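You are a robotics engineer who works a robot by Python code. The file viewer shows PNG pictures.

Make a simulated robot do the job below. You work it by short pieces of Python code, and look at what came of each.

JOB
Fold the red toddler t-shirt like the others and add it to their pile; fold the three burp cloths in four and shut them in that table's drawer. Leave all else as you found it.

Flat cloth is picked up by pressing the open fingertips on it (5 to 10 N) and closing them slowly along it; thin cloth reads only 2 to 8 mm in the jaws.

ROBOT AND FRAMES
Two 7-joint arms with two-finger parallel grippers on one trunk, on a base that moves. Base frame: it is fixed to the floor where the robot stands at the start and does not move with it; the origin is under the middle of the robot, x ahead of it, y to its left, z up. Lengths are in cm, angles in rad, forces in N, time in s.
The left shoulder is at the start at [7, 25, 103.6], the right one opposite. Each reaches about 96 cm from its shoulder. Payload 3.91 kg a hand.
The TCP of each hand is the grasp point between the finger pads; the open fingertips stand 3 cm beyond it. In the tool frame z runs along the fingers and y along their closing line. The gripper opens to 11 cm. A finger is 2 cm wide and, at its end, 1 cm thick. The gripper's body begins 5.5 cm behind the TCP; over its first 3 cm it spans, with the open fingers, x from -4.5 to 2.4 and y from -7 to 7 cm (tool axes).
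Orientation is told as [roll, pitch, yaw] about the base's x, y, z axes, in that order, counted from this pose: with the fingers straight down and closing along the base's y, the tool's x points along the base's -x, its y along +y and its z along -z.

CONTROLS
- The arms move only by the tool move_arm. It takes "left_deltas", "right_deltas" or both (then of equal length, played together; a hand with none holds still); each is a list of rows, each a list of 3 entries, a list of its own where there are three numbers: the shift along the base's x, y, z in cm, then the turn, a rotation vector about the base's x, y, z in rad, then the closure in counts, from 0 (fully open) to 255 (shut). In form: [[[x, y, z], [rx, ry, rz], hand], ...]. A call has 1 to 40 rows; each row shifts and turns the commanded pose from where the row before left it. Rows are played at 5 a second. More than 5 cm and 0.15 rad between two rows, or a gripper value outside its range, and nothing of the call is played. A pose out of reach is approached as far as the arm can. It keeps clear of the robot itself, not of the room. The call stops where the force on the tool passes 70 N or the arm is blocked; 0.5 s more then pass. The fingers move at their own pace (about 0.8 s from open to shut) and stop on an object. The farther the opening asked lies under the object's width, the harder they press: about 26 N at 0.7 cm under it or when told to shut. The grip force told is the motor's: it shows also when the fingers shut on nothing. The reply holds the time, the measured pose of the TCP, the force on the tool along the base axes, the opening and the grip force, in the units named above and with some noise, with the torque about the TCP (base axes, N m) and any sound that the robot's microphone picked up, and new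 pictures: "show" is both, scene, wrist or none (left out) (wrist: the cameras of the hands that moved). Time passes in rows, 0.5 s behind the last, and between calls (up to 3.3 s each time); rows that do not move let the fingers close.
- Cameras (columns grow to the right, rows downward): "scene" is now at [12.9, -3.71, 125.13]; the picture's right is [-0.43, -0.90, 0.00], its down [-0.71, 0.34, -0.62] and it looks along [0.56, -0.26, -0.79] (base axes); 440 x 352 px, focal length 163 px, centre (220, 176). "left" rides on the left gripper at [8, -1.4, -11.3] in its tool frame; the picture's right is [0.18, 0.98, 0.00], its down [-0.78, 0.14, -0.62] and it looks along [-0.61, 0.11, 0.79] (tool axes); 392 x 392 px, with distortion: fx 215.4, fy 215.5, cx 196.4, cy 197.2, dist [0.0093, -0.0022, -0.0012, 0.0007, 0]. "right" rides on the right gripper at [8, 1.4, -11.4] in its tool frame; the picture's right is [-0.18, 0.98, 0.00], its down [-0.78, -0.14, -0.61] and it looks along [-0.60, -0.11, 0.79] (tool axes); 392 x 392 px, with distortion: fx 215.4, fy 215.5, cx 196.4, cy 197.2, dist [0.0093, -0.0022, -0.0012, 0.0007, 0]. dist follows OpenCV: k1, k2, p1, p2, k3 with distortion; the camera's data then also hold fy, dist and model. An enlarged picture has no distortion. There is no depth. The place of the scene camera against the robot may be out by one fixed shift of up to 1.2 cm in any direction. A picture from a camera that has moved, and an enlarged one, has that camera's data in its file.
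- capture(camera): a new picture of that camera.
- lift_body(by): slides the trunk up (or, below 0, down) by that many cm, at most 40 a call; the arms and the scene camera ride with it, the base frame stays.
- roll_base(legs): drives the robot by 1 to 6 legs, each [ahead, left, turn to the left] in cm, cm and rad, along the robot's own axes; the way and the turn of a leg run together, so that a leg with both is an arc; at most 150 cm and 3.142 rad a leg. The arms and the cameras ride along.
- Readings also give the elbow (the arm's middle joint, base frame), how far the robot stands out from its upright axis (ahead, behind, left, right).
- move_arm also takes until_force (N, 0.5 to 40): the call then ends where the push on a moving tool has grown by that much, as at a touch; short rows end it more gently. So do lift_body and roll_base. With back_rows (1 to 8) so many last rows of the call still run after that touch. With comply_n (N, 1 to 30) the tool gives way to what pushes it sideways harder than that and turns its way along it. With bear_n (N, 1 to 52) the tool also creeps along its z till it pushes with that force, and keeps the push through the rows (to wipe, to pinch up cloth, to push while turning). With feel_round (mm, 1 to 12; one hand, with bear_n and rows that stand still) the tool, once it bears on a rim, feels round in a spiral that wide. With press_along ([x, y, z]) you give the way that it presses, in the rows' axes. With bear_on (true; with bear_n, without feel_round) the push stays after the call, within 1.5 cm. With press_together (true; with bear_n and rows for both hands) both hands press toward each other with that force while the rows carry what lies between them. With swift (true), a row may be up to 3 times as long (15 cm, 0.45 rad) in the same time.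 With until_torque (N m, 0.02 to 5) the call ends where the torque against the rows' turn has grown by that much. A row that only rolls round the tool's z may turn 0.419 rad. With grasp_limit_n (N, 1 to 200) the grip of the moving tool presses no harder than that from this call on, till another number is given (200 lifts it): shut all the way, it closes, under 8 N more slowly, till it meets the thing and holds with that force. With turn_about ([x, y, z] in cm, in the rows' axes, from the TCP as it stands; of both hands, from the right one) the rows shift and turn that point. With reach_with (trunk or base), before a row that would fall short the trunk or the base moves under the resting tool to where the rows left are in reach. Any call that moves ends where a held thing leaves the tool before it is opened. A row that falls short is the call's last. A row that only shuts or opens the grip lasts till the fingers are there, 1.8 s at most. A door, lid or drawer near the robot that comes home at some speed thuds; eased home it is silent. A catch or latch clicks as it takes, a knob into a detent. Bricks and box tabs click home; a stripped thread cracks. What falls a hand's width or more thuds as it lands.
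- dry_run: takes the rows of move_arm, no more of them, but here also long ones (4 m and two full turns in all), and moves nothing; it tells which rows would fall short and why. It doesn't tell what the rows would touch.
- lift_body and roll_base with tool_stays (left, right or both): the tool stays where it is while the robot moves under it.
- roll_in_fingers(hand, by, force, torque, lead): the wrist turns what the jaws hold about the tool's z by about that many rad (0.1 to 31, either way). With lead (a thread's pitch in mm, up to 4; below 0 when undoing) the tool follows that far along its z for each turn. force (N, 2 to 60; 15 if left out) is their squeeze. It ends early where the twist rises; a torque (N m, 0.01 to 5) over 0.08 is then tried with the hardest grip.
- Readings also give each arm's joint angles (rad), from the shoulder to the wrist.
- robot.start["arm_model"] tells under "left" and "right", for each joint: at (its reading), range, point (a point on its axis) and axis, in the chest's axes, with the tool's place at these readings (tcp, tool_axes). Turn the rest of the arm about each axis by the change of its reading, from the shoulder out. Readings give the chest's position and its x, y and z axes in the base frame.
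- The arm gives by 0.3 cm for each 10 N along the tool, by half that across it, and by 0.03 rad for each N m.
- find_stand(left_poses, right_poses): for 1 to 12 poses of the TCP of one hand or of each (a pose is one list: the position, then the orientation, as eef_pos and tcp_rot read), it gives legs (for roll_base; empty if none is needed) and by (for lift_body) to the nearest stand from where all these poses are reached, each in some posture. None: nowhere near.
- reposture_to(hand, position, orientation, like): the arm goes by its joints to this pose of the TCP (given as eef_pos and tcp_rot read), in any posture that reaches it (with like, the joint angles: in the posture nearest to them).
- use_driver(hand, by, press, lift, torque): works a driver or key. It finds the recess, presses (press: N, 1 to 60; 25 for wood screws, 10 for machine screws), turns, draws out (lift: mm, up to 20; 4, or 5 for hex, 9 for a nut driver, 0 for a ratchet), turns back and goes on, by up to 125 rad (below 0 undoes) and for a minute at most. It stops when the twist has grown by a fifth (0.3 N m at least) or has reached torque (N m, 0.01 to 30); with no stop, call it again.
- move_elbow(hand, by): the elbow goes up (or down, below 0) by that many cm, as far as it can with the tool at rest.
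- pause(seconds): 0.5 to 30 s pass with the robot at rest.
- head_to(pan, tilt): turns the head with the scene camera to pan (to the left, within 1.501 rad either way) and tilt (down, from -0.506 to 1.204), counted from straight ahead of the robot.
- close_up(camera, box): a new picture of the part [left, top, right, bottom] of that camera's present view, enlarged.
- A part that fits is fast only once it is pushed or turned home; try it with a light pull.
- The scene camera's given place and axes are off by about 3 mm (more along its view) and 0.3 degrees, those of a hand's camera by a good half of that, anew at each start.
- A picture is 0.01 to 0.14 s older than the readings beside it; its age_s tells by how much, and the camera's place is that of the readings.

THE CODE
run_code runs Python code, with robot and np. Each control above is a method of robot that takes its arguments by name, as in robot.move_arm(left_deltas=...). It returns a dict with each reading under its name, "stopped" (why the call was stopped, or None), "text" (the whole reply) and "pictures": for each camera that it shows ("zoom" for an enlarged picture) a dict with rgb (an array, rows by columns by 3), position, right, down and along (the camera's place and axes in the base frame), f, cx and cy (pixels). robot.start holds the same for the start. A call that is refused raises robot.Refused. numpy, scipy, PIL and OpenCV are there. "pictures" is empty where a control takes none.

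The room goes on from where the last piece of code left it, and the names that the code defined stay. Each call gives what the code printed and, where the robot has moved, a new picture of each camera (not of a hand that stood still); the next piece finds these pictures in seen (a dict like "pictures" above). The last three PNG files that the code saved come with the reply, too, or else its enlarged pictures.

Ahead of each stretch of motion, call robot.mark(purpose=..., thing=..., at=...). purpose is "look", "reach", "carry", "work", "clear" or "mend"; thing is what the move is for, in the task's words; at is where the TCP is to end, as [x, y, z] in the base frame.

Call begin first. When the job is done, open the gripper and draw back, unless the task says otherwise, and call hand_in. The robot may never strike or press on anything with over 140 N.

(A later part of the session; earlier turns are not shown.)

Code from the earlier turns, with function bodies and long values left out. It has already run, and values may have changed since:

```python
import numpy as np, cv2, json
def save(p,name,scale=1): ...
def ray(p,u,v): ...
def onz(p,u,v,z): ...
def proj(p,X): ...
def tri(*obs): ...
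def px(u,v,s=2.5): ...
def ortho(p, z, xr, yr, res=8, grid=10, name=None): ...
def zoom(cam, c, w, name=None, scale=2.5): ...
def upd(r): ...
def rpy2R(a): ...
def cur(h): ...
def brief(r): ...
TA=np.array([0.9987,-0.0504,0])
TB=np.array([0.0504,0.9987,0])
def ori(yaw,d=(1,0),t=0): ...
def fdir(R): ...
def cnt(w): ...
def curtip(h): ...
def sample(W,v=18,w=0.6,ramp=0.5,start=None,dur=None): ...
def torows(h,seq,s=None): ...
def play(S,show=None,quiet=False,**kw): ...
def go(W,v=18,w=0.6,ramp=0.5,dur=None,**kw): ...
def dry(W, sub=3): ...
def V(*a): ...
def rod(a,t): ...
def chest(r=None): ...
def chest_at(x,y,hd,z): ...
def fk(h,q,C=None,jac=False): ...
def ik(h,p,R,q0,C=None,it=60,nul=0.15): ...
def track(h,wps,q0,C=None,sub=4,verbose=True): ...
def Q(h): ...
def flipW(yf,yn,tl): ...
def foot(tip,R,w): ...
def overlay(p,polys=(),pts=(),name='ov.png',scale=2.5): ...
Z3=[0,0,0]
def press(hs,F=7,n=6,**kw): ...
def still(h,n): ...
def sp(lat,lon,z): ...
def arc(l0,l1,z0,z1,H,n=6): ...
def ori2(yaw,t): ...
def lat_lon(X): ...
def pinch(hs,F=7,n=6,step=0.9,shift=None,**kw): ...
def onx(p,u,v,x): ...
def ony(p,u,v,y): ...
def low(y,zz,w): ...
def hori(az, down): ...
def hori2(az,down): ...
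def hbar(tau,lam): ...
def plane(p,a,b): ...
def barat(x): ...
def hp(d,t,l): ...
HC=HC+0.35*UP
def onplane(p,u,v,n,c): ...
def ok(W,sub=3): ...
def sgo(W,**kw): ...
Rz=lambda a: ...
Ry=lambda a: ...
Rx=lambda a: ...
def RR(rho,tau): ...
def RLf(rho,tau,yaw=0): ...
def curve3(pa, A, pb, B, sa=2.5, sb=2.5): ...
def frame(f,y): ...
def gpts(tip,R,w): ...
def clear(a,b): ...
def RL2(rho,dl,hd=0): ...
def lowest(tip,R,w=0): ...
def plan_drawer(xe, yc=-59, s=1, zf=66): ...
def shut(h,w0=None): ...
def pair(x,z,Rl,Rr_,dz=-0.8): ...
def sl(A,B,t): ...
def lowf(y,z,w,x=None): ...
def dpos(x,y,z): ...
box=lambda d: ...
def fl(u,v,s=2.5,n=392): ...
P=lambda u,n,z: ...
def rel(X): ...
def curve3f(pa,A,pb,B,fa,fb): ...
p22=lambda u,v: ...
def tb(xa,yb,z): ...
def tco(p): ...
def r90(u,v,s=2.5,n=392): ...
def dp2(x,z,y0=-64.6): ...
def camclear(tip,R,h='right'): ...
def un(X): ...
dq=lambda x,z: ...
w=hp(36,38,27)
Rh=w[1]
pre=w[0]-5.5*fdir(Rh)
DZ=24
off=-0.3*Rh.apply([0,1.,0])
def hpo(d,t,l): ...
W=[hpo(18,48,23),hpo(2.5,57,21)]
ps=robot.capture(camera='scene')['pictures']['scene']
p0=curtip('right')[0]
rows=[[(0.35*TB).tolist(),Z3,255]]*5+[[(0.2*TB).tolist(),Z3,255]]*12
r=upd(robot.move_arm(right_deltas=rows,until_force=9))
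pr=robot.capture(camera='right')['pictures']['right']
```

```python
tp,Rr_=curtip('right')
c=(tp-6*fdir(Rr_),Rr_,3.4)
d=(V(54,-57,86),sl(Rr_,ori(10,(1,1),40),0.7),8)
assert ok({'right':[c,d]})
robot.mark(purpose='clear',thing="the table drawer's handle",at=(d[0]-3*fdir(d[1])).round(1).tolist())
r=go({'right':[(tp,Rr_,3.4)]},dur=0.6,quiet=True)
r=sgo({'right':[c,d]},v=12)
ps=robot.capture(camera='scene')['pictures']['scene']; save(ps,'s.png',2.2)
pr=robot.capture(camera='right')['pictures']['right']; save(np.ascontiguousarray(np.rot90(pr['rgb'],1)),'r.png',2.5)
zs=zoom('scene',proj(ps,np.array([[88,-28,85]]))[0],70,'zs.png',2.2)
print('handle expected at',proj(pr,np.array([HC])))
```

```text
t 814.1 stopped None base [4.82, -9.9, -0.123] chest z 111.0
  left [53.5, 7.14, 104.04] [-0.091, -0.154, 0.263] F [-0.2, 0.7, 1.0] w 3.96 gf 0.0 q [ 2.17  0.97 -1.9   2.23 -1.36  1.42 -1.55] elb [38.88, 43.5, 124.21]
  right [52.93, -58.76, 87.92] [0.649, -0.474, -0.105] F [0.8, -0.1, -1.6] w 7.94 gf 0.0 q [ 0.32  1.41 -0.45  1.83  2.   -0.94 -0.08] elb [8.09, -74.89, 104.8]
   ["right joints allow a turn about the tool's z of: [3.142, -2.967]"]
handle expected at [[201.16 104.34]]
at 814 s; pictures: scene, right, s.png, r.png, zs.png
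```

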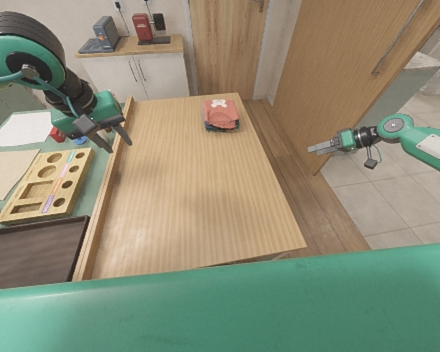

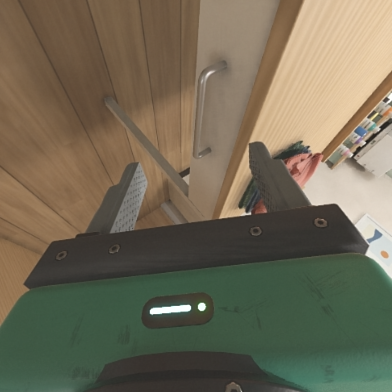

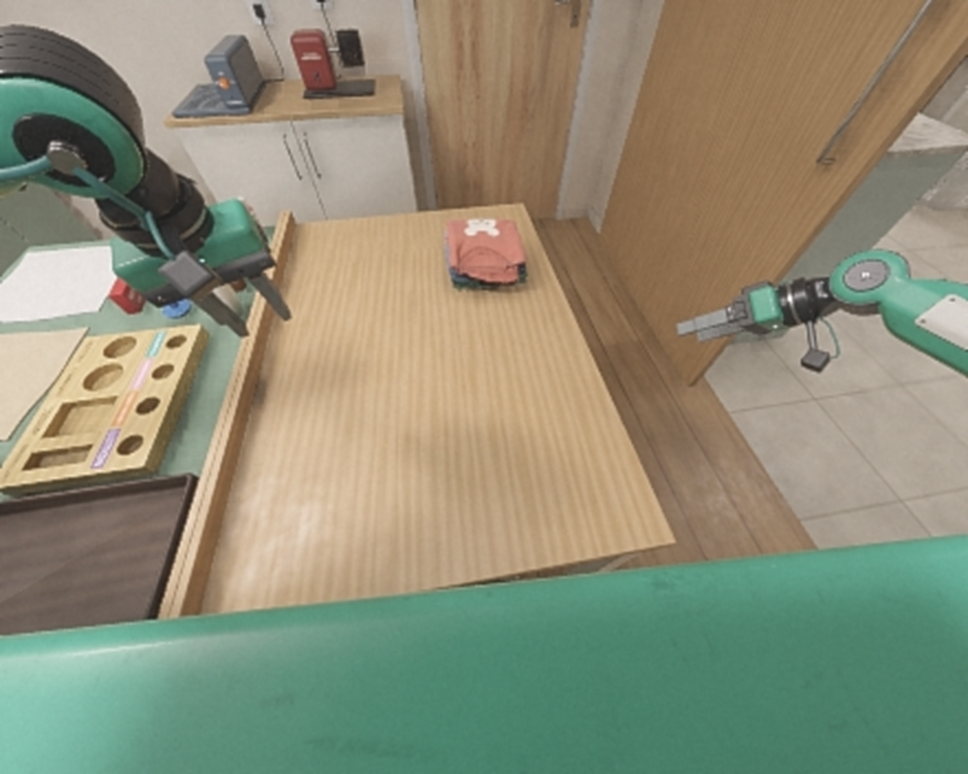

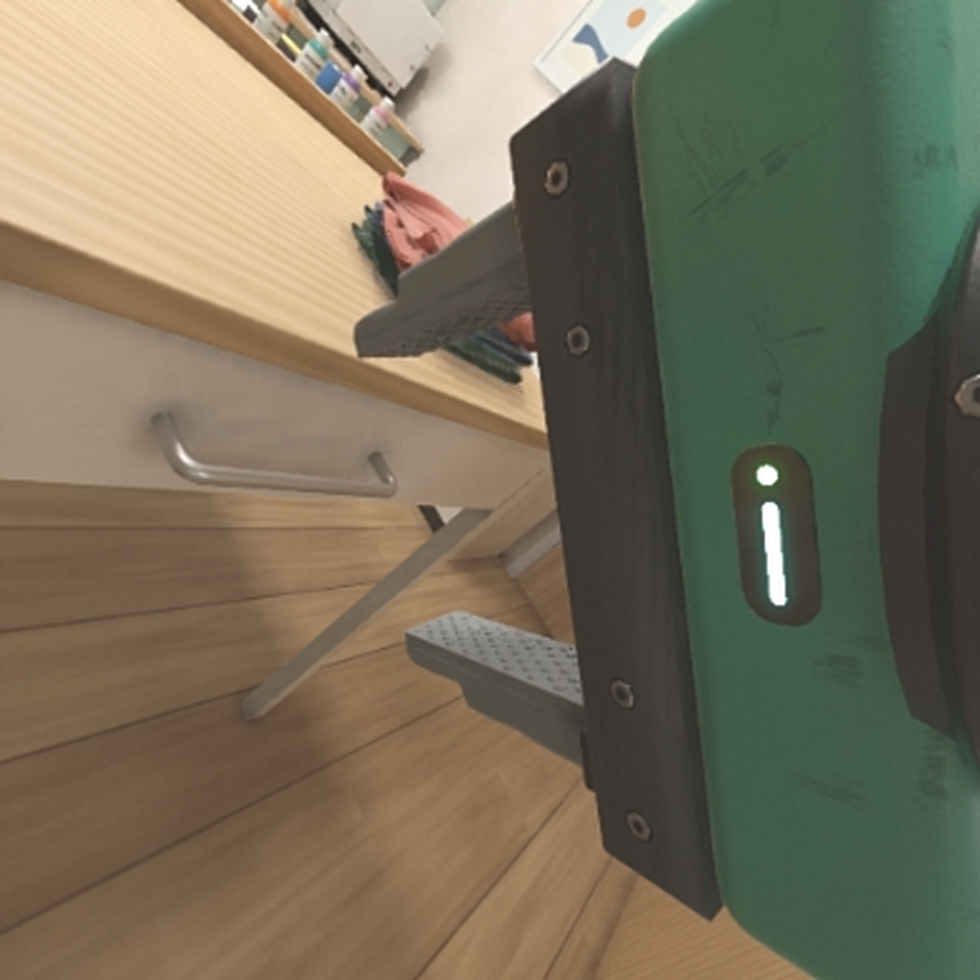

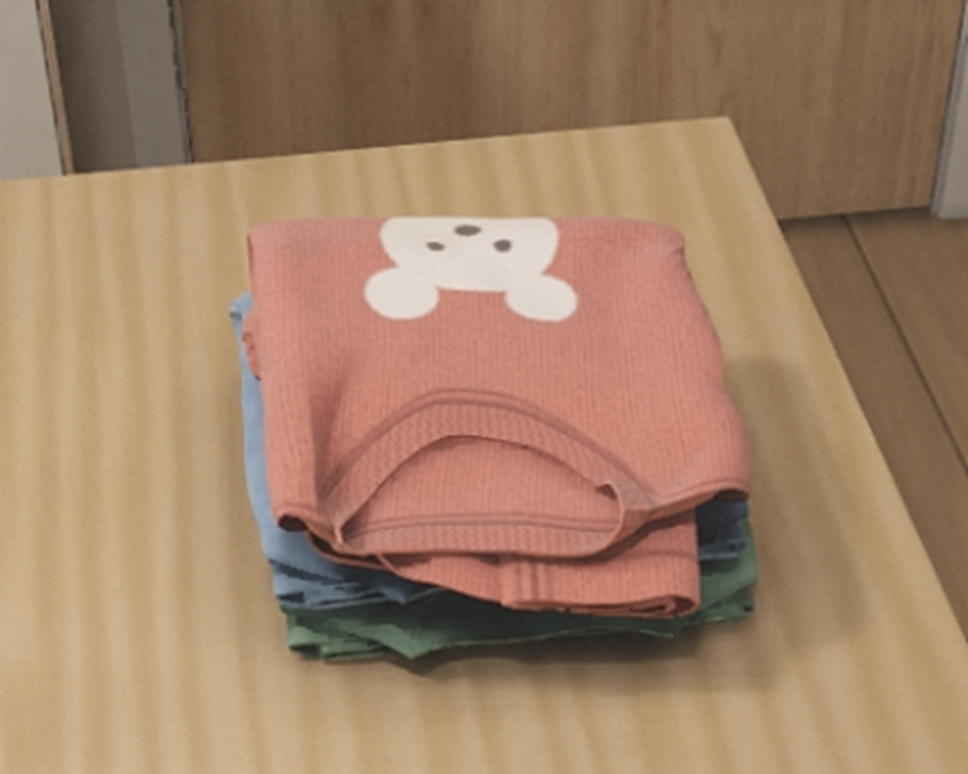

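Request:
hand_in()

```text
Handed in.
```

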